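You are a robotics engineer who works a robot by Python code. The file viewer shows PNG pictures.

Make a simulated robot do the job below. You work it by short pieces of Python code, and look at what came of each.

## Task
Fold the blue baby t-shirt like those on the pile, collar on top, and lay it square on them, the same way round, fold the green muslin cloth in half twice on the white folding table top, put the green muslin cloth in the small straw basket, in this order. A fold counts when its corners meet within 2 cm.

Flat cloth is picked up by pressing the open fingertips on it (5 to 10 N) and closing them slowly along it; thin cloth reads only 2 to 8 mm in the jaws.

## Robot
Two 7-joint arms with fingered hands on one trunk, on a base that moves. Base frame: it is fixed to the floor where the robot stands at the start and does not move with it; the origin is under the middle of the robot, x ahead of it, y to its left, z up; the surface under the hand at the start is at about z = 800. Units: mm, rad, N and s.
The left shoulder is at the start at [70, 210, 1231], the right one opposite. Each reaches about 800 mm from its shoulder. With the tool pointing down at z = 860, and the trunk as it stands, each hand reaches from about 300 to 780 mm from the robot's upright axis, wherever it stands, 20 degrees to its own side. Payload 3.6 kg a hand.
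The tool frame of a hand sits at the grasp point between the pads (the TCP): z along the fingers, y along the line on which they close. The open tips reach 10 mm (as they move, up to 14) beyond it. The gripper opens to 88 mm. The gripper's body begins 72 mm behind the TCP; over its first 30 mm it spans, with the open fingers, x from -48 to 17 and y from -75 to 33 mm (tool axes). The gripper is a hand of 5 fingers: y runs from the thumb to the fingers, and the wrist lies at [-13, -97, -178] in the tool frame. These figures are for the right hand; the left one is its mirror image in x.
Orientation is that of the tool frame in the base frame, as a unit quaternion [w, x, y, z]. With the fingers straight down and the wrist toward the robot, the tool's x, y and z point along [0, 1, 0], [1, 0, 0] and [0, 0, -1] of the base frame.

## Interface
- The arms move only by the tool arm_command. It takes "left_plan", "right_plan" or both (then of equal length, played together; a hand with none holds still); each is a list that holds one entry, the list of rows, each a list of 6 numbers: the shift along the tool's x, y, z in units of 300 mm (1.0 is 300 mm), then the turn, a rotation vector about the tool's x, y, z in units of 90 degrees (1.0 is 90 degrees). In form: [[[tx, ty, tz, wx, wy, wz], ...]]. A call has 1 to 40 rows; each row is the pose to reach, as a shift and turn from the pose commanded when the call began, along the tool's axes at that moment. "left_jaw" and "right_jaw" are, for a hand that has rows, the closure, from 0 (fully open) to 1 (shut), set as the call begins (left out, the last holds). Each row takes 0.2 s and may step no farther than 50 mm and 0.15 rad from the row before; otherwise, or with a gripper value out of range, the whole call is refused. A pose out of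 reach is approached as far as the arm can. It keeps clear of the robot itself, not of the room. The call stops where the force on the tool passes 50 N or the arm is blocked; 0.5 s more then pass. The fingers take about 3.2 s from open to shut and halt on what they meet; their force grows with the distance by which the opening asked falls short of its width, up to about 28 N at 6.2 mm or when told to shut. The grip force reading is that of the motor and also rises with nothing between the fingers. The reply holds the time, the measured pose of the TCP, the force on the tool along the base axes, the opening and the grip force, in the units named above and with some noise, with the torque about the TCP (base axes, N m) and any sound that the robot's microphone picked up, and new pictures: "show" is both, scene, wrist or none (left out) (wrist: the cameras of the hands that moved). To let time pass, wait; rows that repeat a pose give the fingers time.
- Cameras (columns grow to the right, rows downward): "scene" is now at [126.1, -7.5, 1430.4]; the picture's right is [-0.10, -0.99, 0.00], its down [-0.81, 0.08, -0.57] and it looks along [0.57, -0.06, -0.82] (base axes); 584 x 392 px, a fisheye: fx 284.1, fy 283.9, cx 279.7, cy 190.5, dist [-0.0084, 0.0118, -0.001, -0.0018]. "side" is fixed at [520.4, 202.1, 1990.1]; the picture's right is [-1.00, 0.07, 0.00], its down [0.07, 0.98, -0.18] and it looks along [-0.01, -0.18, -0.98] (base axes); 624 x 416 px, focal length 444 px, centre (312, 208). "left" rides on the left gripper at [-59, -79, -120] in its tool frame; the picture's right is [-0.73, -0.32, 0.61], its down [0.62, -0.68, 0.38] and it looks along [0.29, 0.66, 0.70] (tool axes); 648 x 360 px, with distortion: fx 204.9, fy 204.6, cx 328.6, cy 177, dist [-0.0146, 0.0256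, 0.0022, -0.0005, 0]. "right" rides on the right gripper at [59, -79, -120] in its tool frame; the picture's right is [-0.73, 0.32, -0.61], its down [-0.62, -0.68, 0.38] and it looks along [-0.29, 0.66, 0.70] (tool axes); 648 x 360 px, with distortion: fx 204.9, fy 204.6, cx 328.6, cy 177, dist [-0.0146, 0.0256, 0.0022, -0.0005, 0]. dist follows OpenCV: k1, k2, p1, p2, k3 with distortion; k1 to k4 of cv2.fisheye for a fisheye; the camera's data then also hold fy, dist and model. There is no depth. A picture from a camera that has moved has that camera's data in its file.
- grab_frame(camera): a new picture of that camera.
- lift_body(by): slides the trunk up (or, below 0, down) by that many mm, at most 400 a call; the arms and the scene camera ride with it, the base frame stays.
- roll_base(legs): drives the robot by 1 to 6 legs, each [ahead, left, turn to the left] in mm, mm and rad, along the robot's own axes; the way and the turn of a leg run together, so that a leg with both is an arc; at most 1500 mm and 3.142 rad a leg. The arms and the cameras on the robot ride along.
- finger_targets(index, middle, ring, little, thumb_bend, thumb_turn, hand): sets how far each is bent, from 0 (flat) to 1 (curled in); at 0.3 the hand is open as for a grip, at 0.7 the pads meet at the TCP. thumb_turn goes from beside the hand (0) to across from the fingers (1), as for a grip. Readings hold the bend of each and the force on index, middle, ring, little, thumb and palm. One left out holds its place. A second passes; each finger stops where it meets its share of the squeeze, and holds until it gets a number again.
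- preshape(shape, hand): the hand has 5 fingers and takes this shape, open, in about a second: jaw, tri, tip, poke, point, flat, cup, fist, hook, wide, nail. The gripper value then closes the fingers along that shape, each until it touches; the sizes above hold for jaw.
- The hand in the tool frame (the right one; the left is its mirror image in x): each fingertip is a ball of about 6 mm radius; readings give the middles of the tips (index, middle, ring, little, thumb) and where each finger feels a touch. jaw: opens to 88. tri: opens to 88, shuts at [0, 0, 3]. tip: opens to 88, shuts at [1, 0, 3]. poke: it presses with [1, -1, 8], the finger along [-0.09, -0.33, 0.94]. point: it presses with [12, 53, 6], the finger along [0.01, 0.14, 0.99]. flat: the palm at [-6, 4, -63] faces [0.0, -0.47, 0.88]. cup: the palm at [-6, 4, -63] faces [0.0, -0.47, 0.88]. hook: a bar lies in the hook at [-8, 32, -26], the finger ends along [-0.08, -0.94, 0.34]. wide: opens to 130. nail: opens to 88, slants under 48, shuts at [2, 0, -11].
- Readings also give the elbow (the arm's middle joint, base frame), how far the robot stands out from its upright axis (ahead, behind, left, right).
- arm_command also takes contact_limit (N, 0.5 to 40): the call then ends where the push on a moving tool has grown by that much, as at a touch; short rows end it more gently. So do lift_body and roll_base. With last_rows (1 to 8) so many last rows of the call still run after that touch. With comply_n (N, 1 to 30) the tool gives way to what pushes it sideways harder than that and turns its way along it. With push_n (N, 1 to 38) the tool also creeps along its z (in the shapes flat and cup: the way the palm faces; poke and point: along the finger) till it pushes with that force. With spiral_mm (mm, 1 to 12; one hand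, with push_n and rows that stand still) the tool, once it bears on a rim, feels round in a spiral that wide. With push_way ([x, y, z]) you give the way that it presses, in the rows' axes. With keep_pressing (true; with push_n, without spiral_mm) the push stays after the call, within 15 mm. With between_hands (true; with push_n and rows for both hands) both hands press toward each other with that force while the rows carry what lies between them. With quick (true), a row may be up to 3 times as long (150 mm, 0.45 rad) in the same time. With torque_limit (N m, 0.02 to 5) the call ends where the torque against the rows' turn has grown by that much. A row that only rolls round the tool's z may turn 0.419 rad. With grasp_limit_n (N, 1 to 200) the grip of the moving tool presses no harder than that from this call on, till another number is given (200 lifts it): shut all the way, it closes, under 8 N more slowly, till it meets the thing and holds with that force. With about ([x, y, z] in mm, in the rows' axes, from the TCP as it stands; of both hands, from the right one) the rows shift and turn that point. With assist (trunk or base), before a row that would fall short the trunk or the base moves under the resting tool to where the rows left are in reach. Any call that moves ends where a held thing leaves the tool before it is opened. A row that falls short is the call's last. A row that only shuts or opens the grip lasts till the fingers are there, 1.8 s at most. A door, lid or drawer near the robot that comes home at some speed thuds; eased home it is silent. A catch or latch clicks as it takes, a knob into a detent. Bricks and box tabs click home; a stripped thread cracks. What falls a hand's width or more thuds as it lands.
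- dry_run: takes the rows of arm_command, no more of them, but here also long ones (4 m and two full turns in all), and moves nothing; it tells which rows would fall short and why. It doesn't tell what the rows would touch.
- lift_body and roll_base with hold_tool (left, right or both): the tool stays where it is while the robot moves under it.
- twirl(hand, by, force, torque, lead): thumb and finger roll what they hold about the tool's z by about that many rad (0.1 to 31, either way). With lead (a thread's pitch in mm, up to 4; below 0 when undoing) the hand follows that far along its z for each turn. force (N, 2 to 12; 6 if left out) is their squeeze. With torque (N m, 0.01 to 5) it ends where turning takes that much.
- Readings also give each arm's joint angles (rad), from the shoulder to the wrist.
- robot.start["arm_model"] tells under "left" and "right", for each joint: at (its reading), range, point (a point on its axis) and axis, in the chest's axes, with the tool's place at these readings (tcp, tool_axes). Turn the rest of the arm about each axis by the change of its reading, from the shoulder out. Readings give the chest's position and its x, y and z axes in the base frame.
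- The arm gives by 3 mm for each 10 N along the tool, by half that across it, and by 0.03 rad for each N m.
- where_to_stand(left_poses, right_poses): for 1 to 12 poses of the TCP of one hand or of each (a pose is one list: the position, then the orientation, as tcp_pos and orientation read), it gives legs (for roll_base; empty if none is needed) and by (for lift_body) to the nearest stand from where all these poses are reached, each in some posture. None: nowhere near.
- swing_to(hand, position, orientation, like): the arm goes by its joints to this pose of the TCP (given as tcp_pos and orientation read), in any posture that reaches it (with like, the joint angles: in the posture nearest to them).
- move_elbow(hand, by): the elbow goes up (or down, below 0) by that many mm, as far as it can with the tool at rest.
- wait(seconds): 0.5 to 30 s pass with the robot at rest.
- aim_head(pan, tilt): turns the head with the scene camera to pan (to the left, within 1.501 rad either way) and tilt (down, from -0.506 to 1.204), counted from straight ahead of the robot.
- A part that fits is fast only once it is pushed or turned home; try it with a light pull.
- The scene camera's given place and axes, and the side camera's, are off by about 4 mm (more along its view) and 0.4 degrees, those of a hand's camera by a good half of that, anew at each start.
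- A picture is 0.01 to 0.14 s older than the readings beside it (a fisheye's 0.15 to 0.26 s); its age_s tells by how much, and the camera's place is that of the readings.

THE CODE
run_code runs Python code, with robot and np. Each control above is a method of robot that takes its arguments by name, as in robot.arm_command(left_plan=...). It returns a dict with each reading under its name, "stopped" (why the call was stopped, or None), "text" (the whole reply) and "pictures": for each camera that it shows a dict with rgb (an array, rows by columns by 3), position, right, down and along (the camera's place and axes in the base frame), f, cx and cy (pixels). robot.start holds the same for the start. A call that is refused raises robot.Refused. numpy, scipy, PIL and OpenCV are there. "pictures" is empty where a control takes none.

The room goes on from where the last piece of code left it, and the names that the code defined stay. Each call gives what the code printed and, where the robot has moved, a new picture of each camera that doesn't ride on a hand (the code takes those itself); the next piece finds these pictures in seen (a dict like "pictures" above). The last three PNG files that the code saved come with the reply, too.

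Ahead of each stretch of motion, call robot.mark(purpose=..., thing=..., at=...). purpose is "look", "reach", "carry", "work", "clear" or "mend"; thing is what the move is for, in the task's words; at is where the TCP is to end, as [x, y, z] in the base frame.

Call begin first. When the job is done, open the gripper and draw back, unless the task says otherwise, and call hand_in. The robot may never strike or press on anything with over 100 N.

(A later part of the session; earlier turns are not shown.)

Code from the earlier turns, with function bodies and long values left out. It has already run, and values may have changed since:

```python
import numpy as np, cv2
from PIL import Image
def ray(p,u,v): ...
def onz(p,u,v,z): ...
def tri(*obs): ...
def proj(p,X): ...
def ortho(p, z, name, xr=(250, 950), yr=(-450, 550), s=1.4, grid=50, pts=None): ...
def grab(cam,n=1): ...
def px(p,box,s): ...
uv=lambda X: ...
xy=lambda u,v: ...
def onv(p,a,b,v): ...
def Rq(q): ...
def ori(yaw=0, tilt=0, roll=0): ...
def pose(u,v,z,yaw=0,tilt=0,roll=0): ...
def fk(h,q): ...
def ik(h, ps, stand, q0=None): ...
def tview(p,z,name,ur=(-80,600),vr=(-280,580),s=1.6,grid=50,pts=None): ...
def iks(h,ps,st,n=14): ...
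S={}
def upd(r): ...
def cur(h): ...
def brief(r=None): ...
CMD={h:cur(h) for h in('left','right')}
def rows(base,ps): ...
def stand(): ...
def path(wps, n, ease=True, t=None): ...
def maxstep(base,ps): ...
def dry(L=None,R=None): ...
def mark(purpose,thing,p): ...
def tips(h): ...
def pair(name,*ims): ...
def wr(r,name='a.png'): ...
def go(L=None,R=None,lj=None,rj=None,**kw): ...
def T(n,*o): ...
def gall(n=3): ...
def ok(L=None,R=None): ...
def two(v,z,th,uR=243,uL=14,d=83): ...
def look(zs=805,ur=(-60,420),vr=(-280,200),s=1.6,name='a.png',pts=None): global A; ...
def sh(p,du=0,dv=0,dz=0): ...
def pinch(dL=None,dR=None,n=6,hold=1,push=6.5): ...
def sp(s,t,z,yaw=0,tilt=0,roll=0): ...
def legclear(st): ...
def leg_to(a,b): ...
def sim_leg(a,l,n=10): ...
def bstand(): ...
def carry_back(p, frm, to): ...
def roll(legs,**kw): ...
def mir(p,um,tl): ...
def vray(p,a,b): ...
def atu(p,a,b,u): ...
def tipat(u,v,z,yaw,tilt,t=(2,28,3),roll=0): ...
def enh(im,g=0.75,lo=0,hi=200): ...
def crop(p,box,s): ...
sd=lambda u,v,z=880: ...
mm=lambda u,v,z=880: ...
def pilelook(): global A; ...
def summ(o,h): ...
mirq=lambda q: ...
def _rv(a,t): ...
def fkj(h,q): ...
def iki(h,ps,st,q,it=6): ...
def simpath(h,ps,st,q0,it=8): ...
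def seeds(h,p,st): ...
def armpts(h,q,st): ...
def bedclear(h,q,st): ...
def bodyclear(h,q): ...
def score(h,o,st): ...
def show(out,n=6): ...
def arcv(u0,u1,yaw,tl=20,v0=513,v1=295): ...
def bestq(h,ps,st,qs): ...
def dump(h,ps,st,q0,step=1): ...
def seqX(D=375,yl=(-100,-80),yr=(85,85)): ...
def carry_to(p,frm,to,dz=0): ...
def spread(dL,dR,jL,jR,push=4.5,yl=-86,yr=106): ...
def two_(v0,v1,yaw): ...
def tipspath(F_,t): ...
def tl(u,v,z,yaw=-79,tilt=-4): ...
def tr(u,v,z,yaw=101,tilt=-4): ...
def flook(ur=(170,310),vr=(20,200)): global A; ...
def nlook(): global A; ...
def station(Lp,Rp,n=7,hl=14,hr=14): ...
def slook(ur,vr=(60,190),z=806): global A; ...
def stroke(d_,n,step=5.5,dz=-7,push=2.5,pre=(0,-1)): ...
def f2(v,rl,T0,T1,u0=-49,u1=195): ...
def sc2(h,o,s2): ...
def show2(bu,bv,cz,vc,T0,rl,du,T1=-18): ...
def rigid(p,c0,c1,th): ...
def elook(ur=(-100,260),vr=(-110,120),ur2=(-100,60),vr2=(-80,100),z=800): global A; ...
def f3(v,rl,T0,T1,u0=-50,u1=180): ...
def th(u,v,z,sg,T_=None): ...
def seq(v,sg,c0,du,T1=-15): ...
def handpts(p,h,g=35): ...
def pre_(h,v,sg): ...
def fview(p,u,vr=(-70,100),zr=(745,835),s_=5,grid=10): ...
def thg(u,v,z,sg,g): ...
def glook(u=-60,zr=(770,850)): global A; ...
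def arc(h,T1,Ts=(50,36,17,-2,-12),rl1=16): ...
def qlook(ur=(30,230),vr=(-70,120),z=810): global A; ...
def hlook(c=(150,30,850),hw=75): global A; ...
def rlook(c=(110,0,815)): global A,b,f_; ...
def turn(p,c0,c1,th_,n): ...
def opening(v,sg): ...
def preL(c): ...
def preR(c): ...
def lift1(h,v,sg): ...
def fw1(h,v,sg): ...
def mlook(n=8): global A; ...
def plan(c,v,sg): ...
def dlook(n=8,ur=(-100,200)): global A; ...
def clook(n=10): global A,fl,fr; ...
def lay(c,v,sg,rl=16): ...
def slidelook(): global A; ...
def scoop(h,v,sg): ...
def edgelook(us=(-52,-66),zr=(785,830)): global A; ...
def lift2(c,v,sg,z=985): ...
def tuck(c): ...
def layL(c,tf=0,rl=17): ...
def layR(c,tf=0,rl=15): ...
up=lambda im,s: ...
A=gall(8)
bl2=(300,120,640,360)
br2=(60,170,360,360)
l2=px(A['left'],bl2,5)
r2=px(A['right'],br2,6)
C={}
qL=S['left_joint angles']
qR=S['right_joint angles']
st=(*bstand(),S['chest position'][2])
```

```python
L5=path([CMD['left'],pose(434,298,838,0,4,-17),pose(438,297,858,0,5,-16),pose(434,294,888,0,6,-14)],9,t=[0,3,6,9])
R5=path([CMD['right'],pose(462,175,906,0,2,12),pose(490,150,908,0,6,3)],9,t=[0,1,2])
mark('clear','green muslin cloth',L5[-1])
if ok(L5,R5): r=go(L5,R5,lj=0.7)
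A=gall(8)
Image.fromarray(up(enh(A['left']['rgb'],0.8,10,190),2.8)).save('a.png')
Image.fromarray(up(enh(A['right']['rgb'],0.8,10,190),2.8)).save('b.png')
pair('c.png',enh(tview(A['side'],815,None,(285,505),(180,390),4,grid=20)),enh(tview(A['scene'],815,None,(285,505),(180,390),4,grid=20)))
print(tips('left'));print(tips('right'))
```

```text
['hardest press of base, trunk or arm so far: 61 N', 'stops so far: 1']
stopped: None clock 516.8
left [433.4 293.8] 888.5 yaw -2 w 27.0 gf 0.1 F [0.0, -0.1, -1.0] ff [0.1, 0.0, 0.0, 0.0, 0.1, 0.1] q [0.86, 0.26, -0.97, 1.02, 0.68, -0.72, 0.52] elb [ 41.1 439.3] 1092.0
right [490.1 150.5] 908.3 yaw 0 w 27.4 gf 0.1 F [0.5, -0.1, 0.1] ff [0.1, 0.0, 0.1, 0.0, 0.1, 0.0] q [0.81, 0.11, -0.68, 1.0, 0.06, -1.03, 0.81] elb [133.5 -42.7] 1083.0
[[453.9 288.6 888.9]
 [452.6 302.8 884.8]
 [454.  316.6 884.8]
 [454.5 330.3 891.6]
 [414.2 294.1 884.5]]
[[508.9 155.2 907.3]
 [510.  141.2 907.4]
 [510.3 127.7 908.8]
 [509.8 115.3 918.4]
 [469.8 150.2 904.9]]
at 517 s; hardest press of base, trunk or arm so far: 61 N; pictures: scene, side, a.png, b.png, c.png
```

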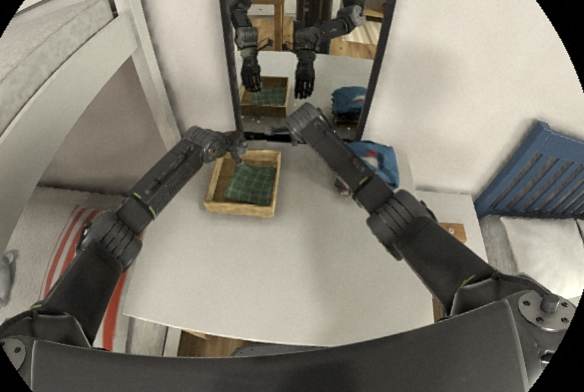

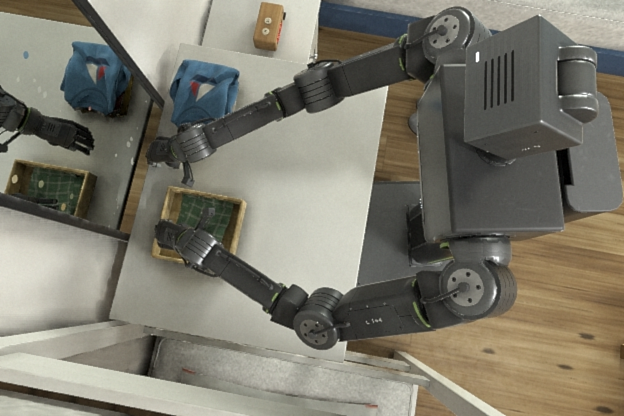

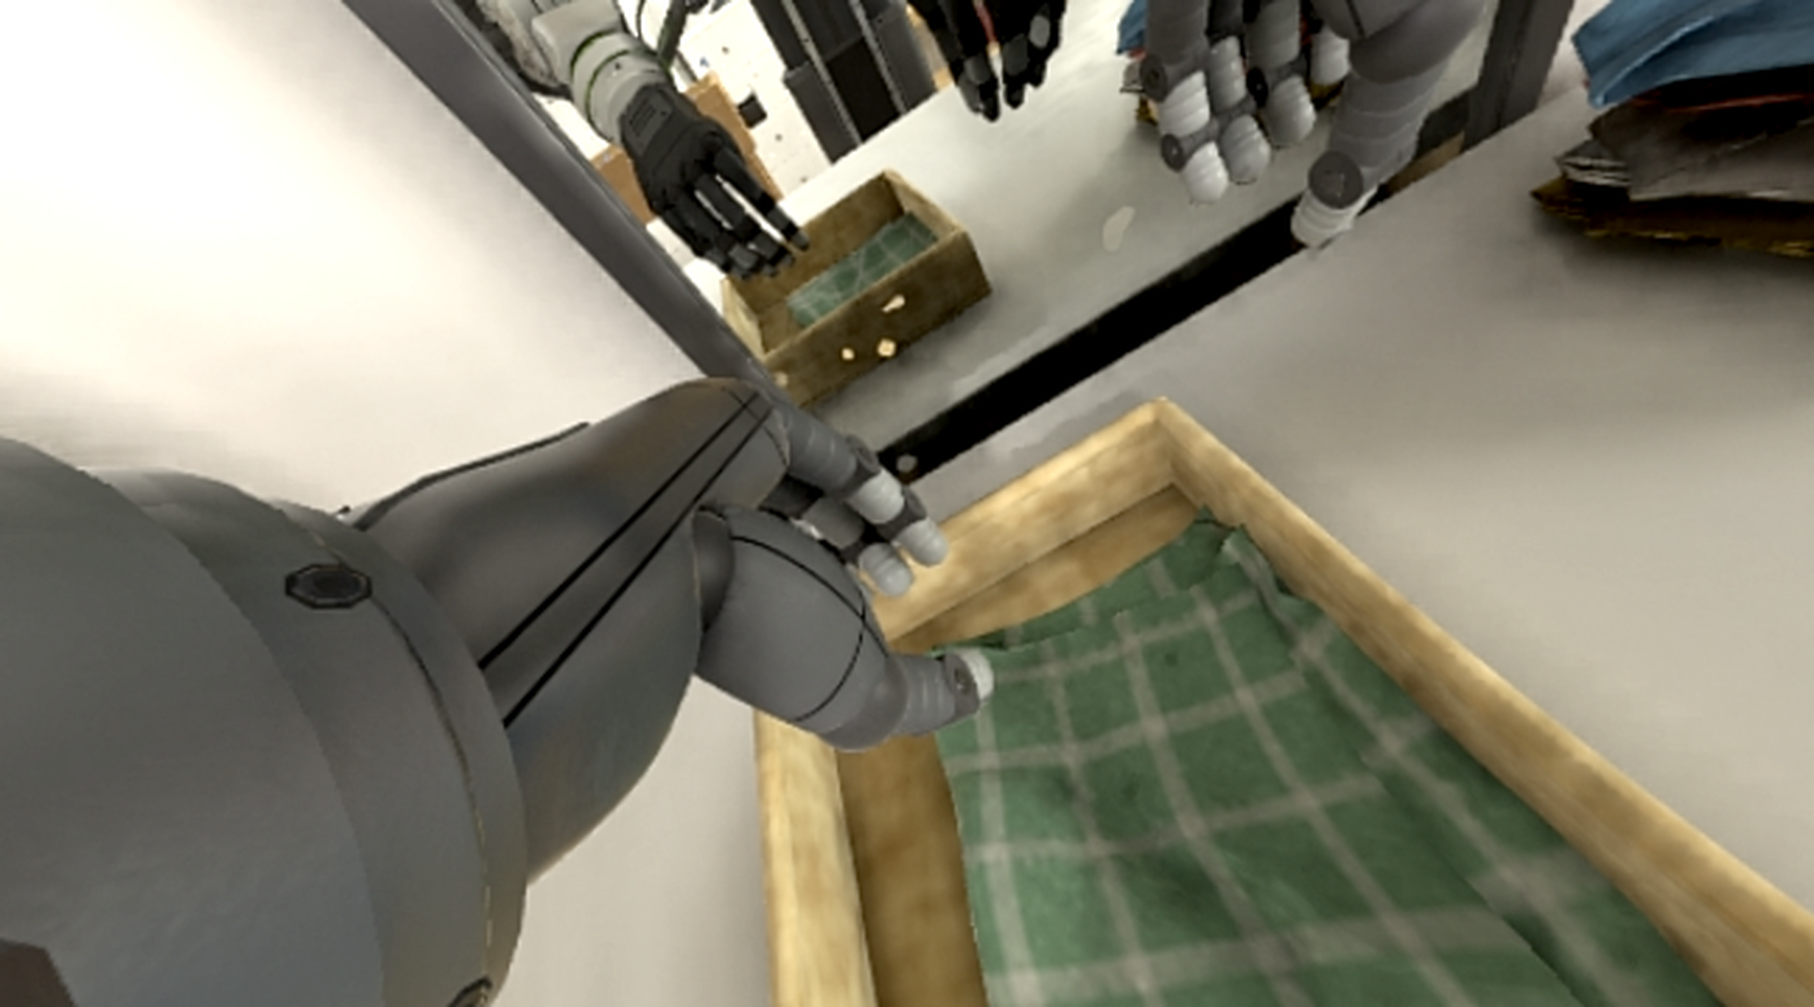

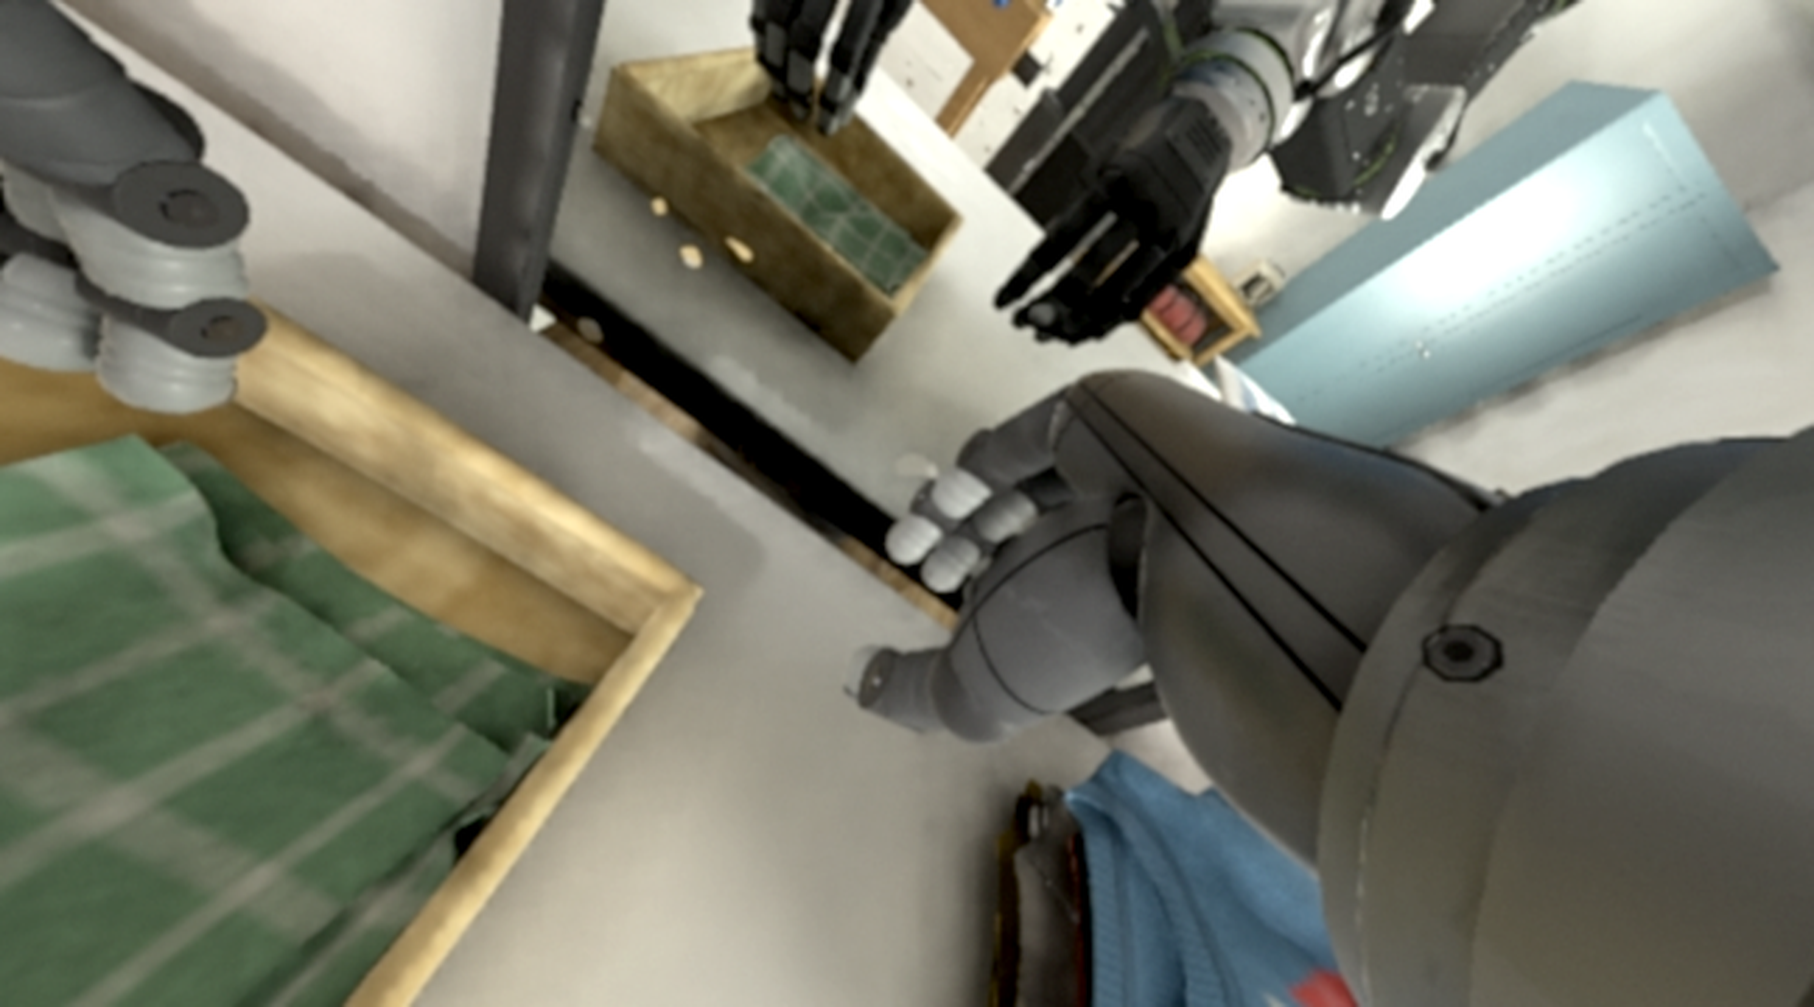

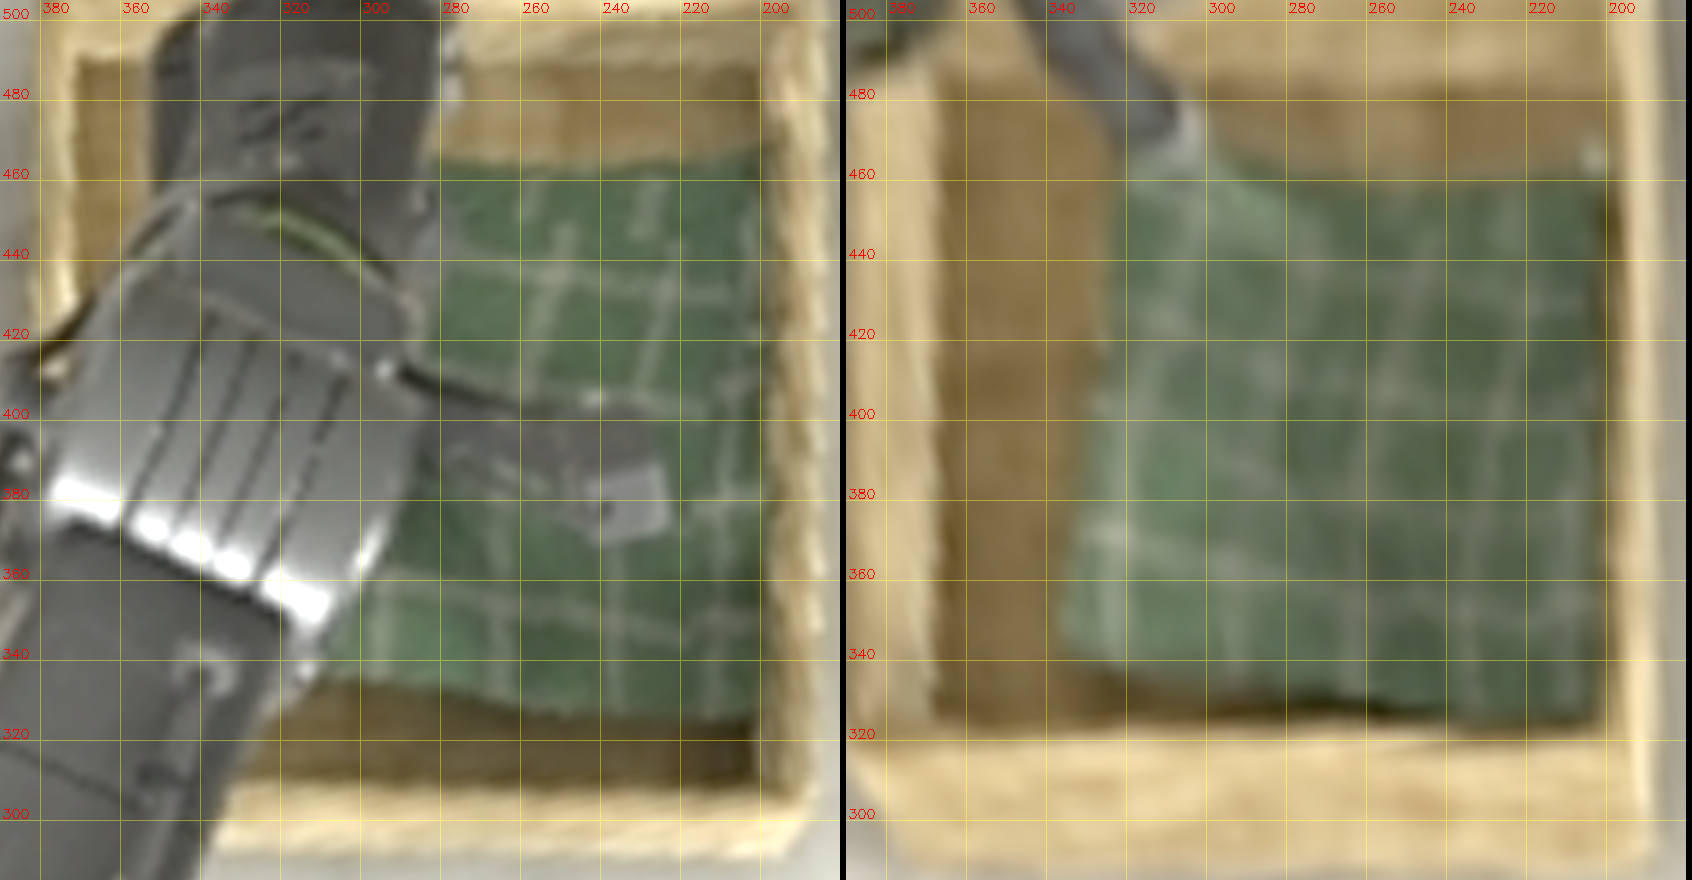

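```python
A=gall(12)
bl=(400,165,475,240); br=(145,225,220,300)
pair('a.png',enh(crop(A['left'],bl,12),0.75,15,130),enh(crop(A['right'],br,12),0.75,15,130))
pair('b.png',enh(tview(A['left'],812,None,(400,500),(185,340),6,grid=10),0.75,15,150),enh(tview(A['right'],812,None,(400,500),(185,340),6,grid=10),0.75,15,150))
pair('c.png',enh(crop(A['side'],(20,150,100,230),11),0.7,10,170),enh(crop(A['side'],(160,175,240,255),11),0.7,10,170))
```

```text
at 517 s; hardest press of base, trunk or arm so far: 61 N; pictures: a.png, b.png, c.png
```

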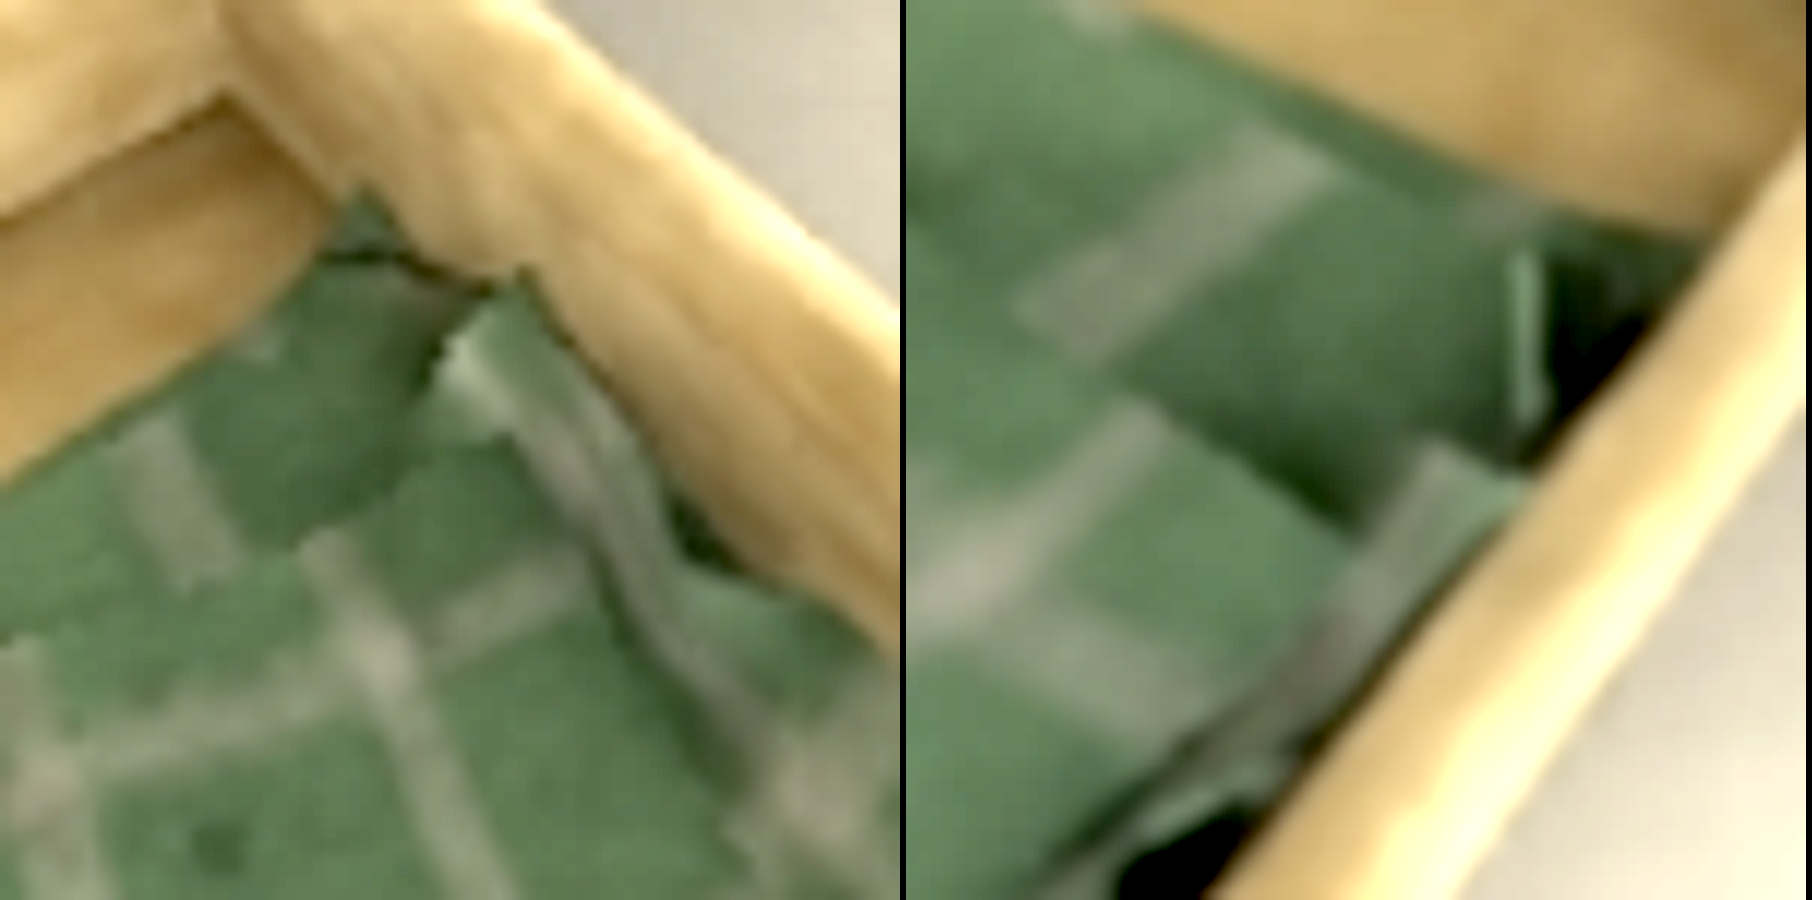

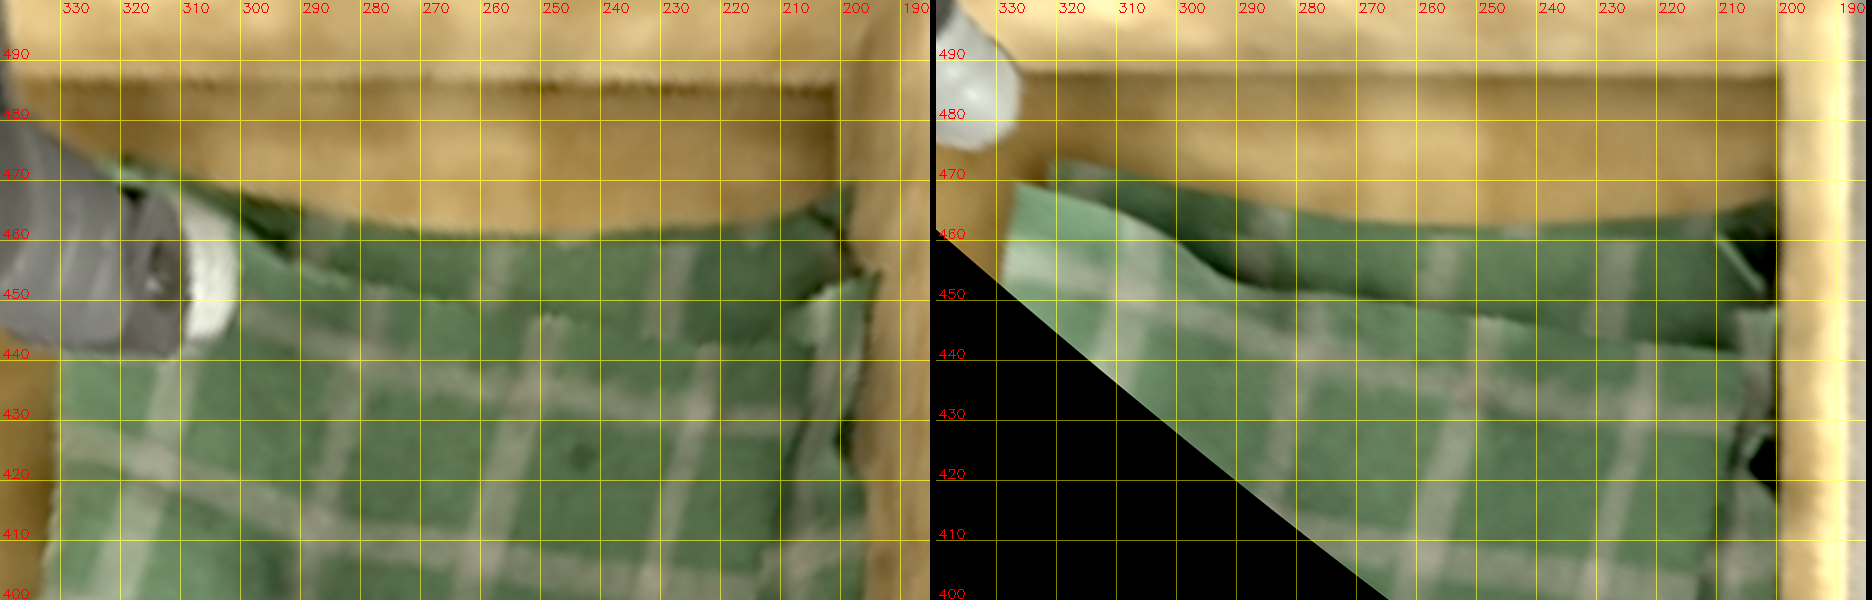

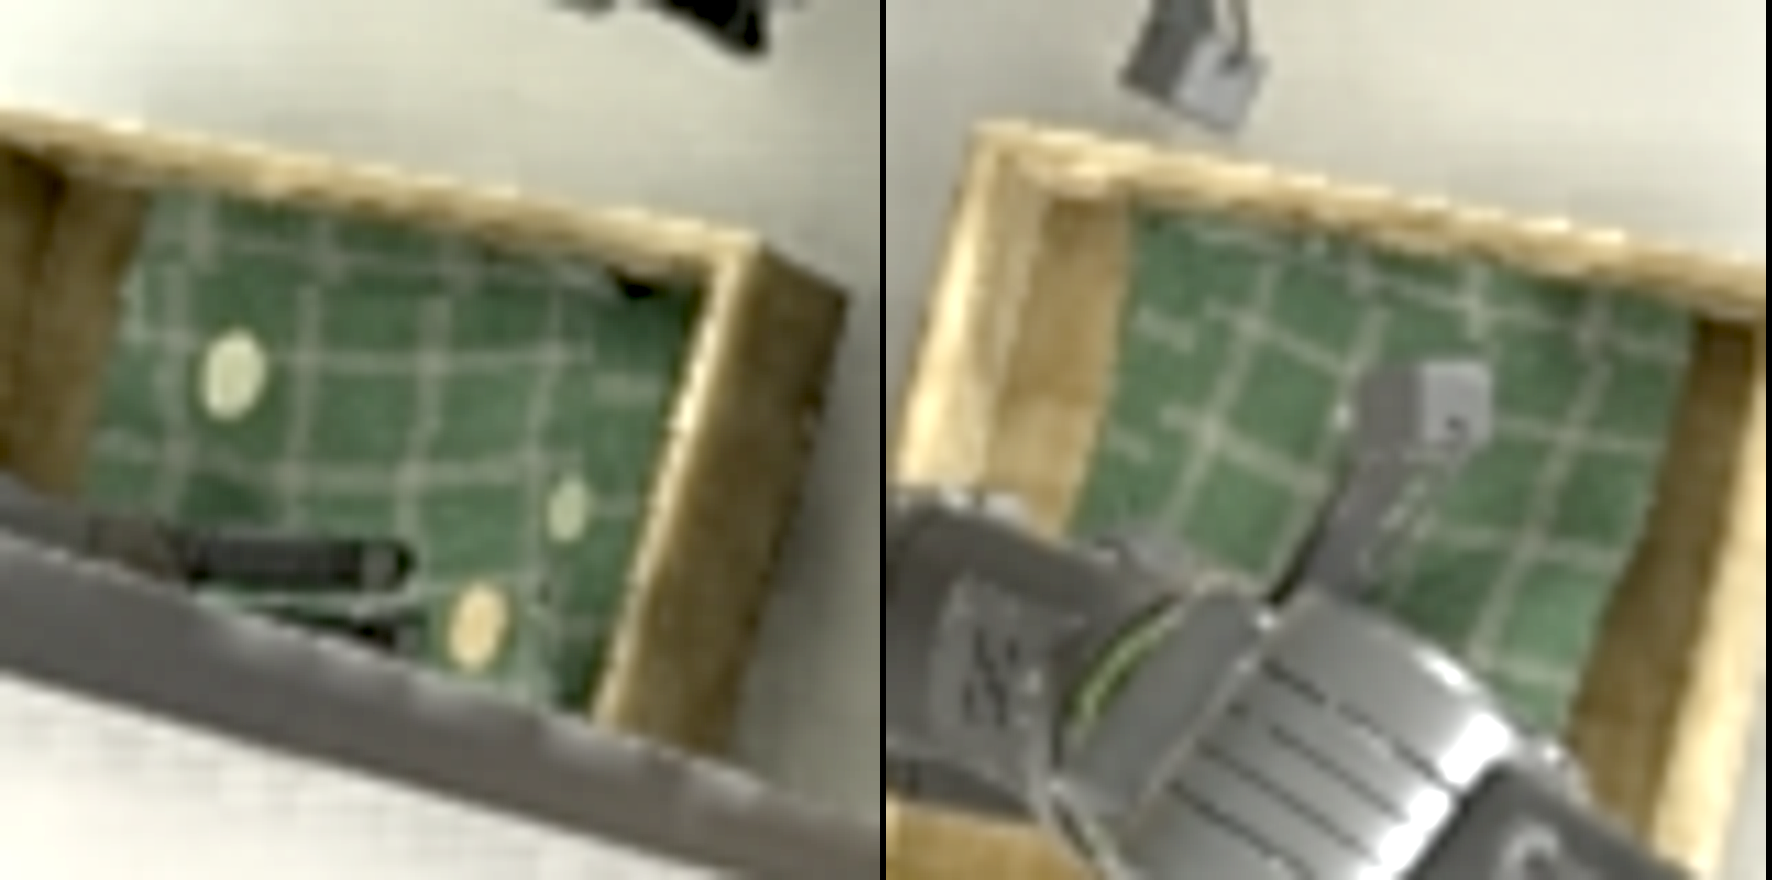

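```python
l=px(A['left'],bl,12); r_=px(A['right'],br,12)
P1=T('P1',l(365,185),r_(804,240))
P2a=T('P2a',l(318,258),r_(616,255))
P2b=T('P2b',l(400,255),r_(625,400))
P2c=T('P2c',l(490,288),r_(629,420))
P3=T('P3',l(522,275),r_(629,488))
P3b=T('P3b',l(455,345),r_(525,440))
P4=T('P4',l(510,440),r_(452,545))
T('l4 s1 edge',l(325,535),r_(240,405))
T('l2 s1 edge',l(150,425),r_(390,140))
T('l1 s1 edge',l(255,340),r_(605,205))
T('c41',l(380,660),r_(45,580))
for (a,b) in [(365,185),(318,258),(400,255),(490,288),(522,275)]:
    o,d=ray(*l(a,b)); print((a,b),[(z,uv(o+d*(z-o[2])/d[2]).round(0).tolist()) for z in (808,815,822,829,836)])
Ps=[P1,P2a,P3,P4]
print(np.array([[np.linalg.norm(a-b) for a in Ps] for b in Ps]))
l3=px(A['left'],(0,0),2.8); r3=px(A['right'],(0,0),2.8)
T('floor corner',l3(1175,483),r3(640,637)); T('rim corner',l3(1163,400),r3(700,590))
```

```text
P1 [465.1 200.2] 818.9 [0.1, 0.1]
P2a [456.6 209.5] 825.9 [0.1, 0.1]
P2b [449.9 204.4] 829.0 [1.7, 1.7]
P2c [448.2 201.5] 824.6 [1.0, 1.0]
P3 [444.7 199.7] 828.4 [0.1, 0.1]
P3b [445.1 206.2] 824.1 [0.4, 0.4]
P4 [440.3 205.7] 815.5 [0.4, 0.4]
l4 s1 edge [442.4 221.4] 812.6 [0.6, 0.6]
l2 s1 edge [460.2 226.3] 810.6 [0.5, 0.5]
l1 s1 edge [464.9 212.9] 806.0 [0.1, 0.1]
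c41 [431.5 223.5] 810.2 [0.2, 0.2]
(365, 185) [(808, [472.0, 196.0]), (815, [468.0, 199.0]), (822, [463.0, 201.0]), (829, [458.0, 204.0]), (836, [454.0, 206.0])]
(318, 258) [(808, [468.0, 204.0]), (815, [463.0, 206.0]), (822, [459.0, 208.0]), (829, [455.0, 210.0]), (836, [450.0, 213.0])]
(400, 255) [(808, [464.0, 199.0]), (815, [460.0, 201.0]), (822, [456.0, 203.0]), (829, [451.0, 206.0]), (836, [447.0, 208.0])]
(490, 288) [(808, [457.0, 195.0]), (815, [453.0, 198.0]), (822, [449.0, 200.0]), (829, [445.0, 202.0]), (836, [441.0, 205.0])]
(522, 275) [(808, [456.0, 192.0]), (815, [452.0, 195.0]), (822, [448.0, 198.0]), (829, [444.0, 200.0]), (836, [441.0, 202.0])]
[[ 0.  14.4 22.5 25.6]
 [14.4  0.  15.6 19.7]
 [22.5 15.6  0.  14.9]
 [25.6 19.7 14.9  0. ]]
floor corner [491.7 197.3] 803.2 [0.2, 0.2]
rim corner [496.  192.4] 846.6 [0.2, 0.2]
at 517 s; hardest press of base, trunk or arm so far: 61 N; pictures: none, as the robot has not moved
```

```python
qL=S['left_joint angles']; qR=S['right_joint angles']; st=(*bstand(),S['chest position'][2])
L6=path([CMD['left'],pose(402,276,852,0,3,-8),pose(385,236,832,0,1,-1),pose(384,228,817,0,1,0)],12)
o=simpath('left',L6+path([L6[-1],pose(404,227,812,0,1,0)],3),st,qL); print(summ(o,'left'),score('left',o,st),np.round(o[-1][0],2))
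def handpts(h,p):
    sg=-1 if h=='left' else 1
    pts=[(59,-79,-120),(-13,-97,-178),(-15,20,-80),(-15,-20,-110),(-15,-60,-145),(30,-85,-150)]
    return np.array([p[0]+p[1].apply([sg*a,b,c]) for a,b,c in pts])
Rp=handpts('right',CMD['right'])
print([int(np.linalg.norm(handpts('left',p)[:,None]-Rp[None],axis=2).min()) for p in [CMD['left']]+L6])
print(ok(L6))
```

```text
err 0 marg 0.38(j2) elb v 351..430 z 1070..1094 u 30..51 (np.float64(0.28395363646877886), np.float64(95.2288948023562), np.float64(106.35357631434732)) [ 0.8 -0.  -1.1  0.7  0.3 -0.8  0.7]
[85, 86, 88, 91, 94, 97, 102, 106, 106, 102, 102, 104, 106]
True
at 517 s; hardest press of base, trunk or arm so far: 61 N; pictures: scene, side
```

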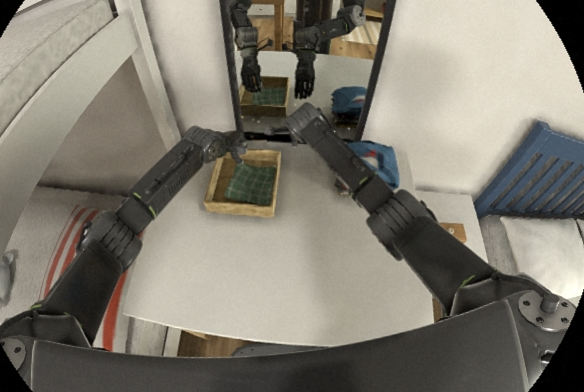

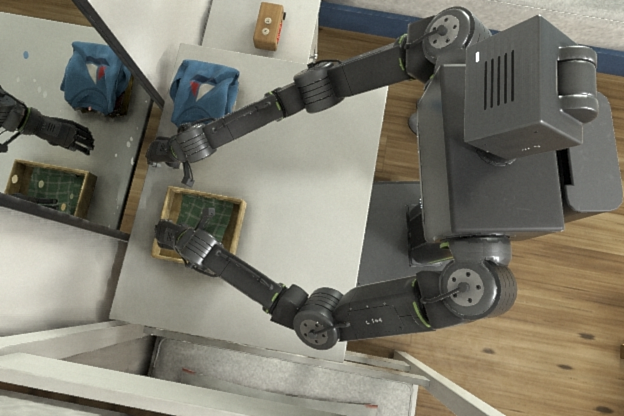

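```python
L6=path([CMD['left'],pose(402,276,856,0,3,-8),pose(385,234,836,0,1,-1),pose(384,228,820,0,1,0)],13)
mark('mend','green muslin cloth',L6[-1])
if ok(L6): r=go(L6,lj=0.0)
A=gall(8)
Image.fromarray(up(enh(A['left']['rgb'],0.8,10,170),2.8)).save('a.png')
Image.fromarray(up(enh(A['right']['rgb'][130:360,0:330],0.8,10,170),4)).save('b.png')
print(tips('left'))
```

```text
['hardest press of base, trunk or arm so far: 61 N', 'stops so far: 1']
stopped: None clock 520.4
left [383.6 227.8] 820.6 yaw -0 w 83.0 gf 0.0 F [-0.4, 0.5, 0.3] ff [0.0, 0.0, 0.0, 0.0, 0.0, 0.0] q [0.78, 0.09, -1.11, 1.01, 0.26, -0.89, 0.8] elb [ 35.8 386.4] 1068.0
right [490.  150.2] 908.2 yaw 0 w 27.4 gf 0.1 F [0.2, -0.3, 0.3] ff [0.0, 0.0, 0.0, 0.1, 0.0, 0.1] q [0.81, 0.11, -0.68, 0.99, 0.06, -1.03, 0.81] elb [133.2 -41.8] 1084.0
[[432.4 222.7 819.4]
 [433.5 238.4 819. ]
 [433.7 250.6 821.9]
 [428.5 264.1 836. ]
 [333.3 227.4 819.2]]
at 520 s; hardest press of base, trunk or arm so far: 61 N; pictures: scene, side, a.png, b.png
```

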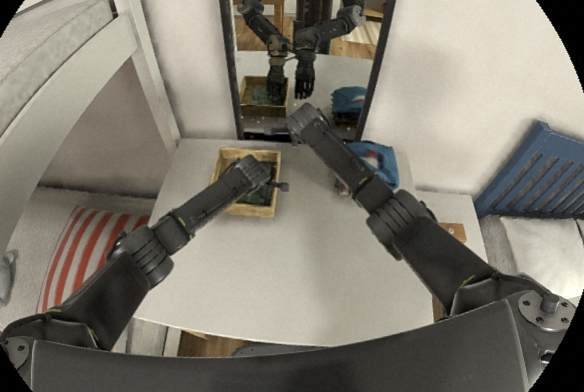

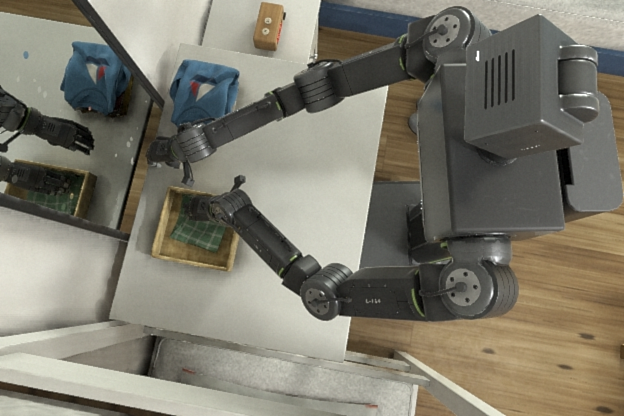

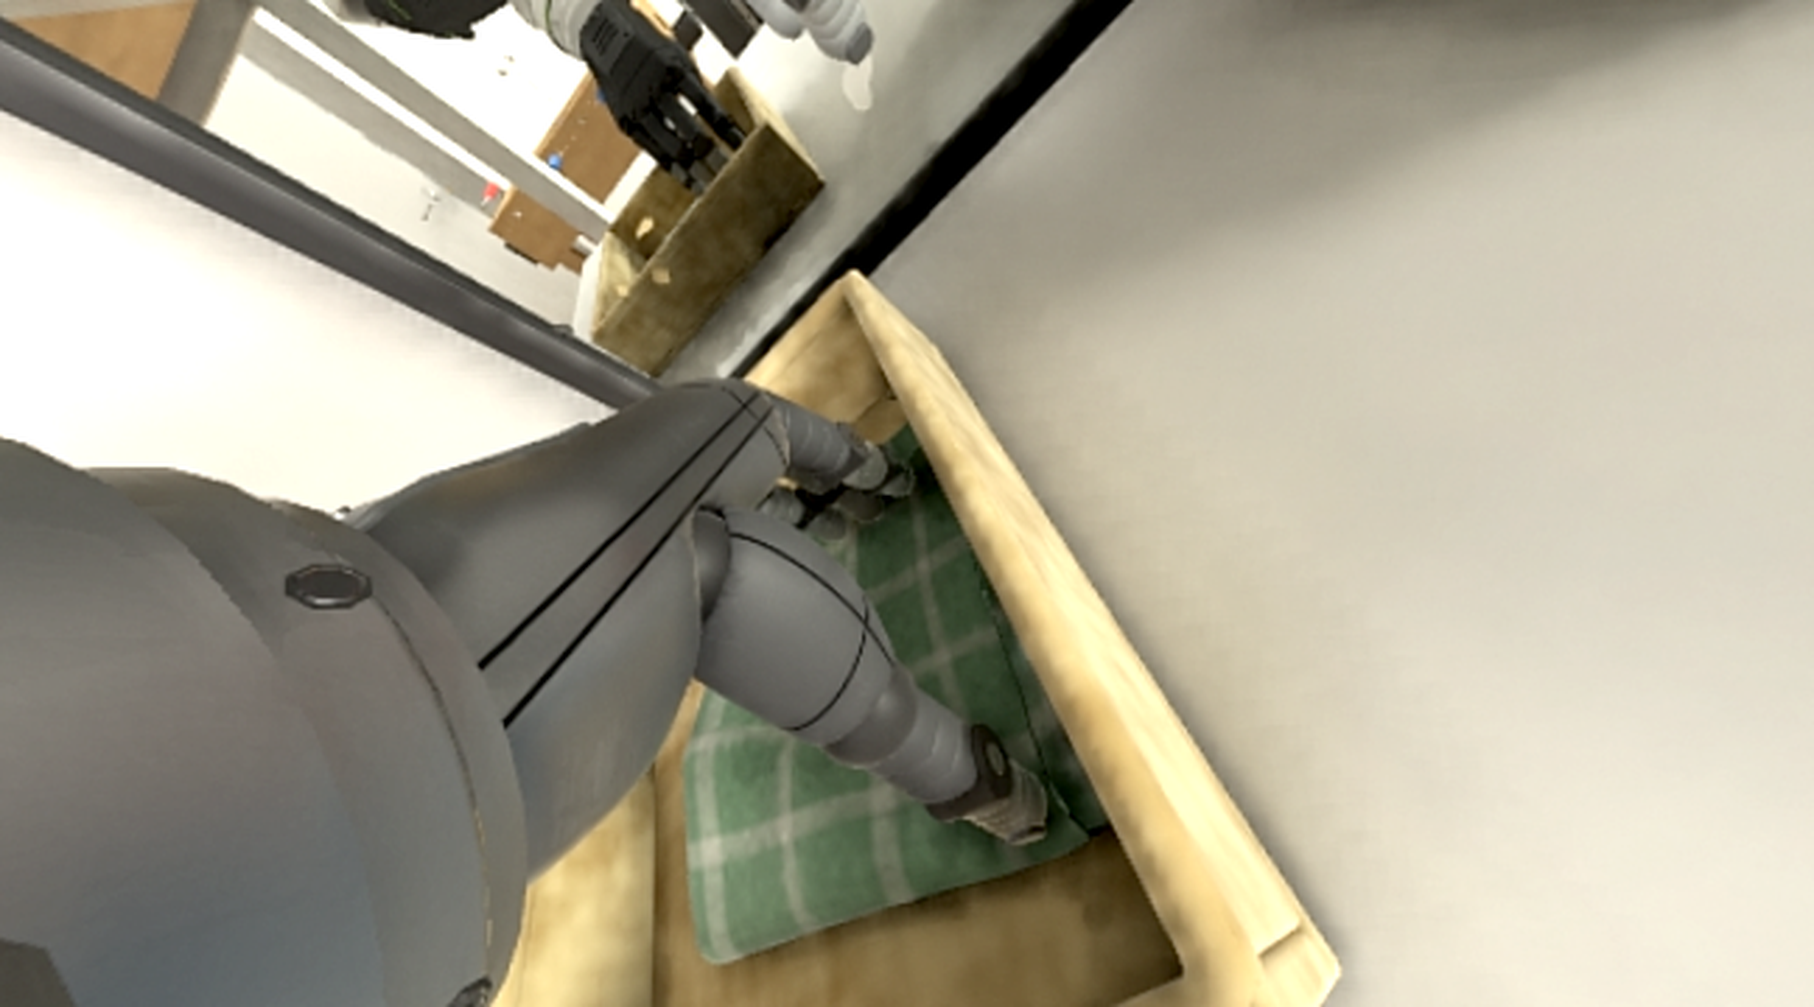

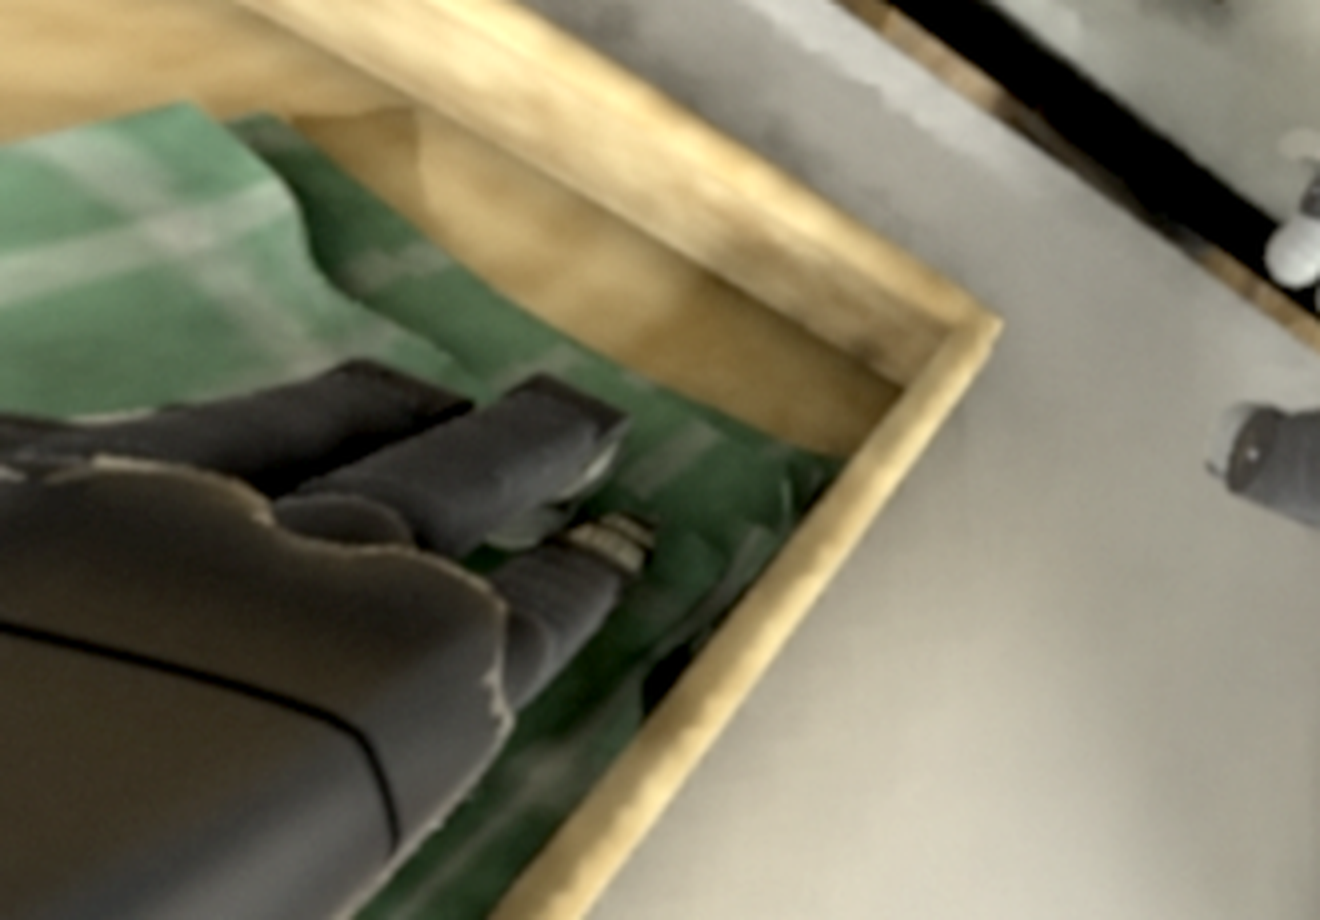

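```python
A0=A
L7=path([CMD['left'],pose(384,228,811.5,0,1,0)],3,ease=False)
mark('mend','green muslin cloth',L7[-1])
r=go(L7)
print(tips('left'),S['left_finger forces'],S.get('left_touch'))
A=gall(8)
bq=(110,190,260,330)
pair('a.png',enh(crop(A0['right'],bq,6),0.7,10,130),enh(crop(A['right'],bq,6),0.7,10,130))
Image.fromarray(up(enh(A['left']['rgb'][120:360,220:480],0.7,10,150),4)).save('b.png')
```

```text
left off the last row by 4.1
['hardest press of base, trunk or arm so far: 61 N', 'stops so far: 1']
stopped: None clock 521.6
left [384.5 227.3] 815.5 yaw -0 w 81.5 gf 0.1 F [-0.6, 1.1, 7.5] ff [0.0, 0.0, 0.0, 0.0, 0.0, 0.0] q [0.78, 0.08, -1.11, 0.98, 0.26, -0.86, 0.8] elb [ 37.  381.6] 1068.0
right [489.6 150.2] 908.4 yaw 0 w 27.4 gf 0.0 F [0.4, -0.5, 0.1] ff [0.0, 0.0, 0.0, 0.1, 0.0, 0.1] q [0.81, 0.11, -0.68, 0.98, 0.06, -1.02, 0.81] elb [134.2 -41.5] 1084.0
[[433.3 222.2 814.6]
 [434.5 236.1 813.3]
 [434.5 250.1 817.1]
 [429.3 263.5 831.2]
 [333.8 227.1 813.3]] [0.0, 0.0, 0.0, 0.0, 0.0, 0.0] [None, None, None, None, [-3.4, -21.8, 10.6]]
at 522 s; hardest press of base, trunk or arm so far: 61 N; pictures: scene, side, a.png, b.png
```

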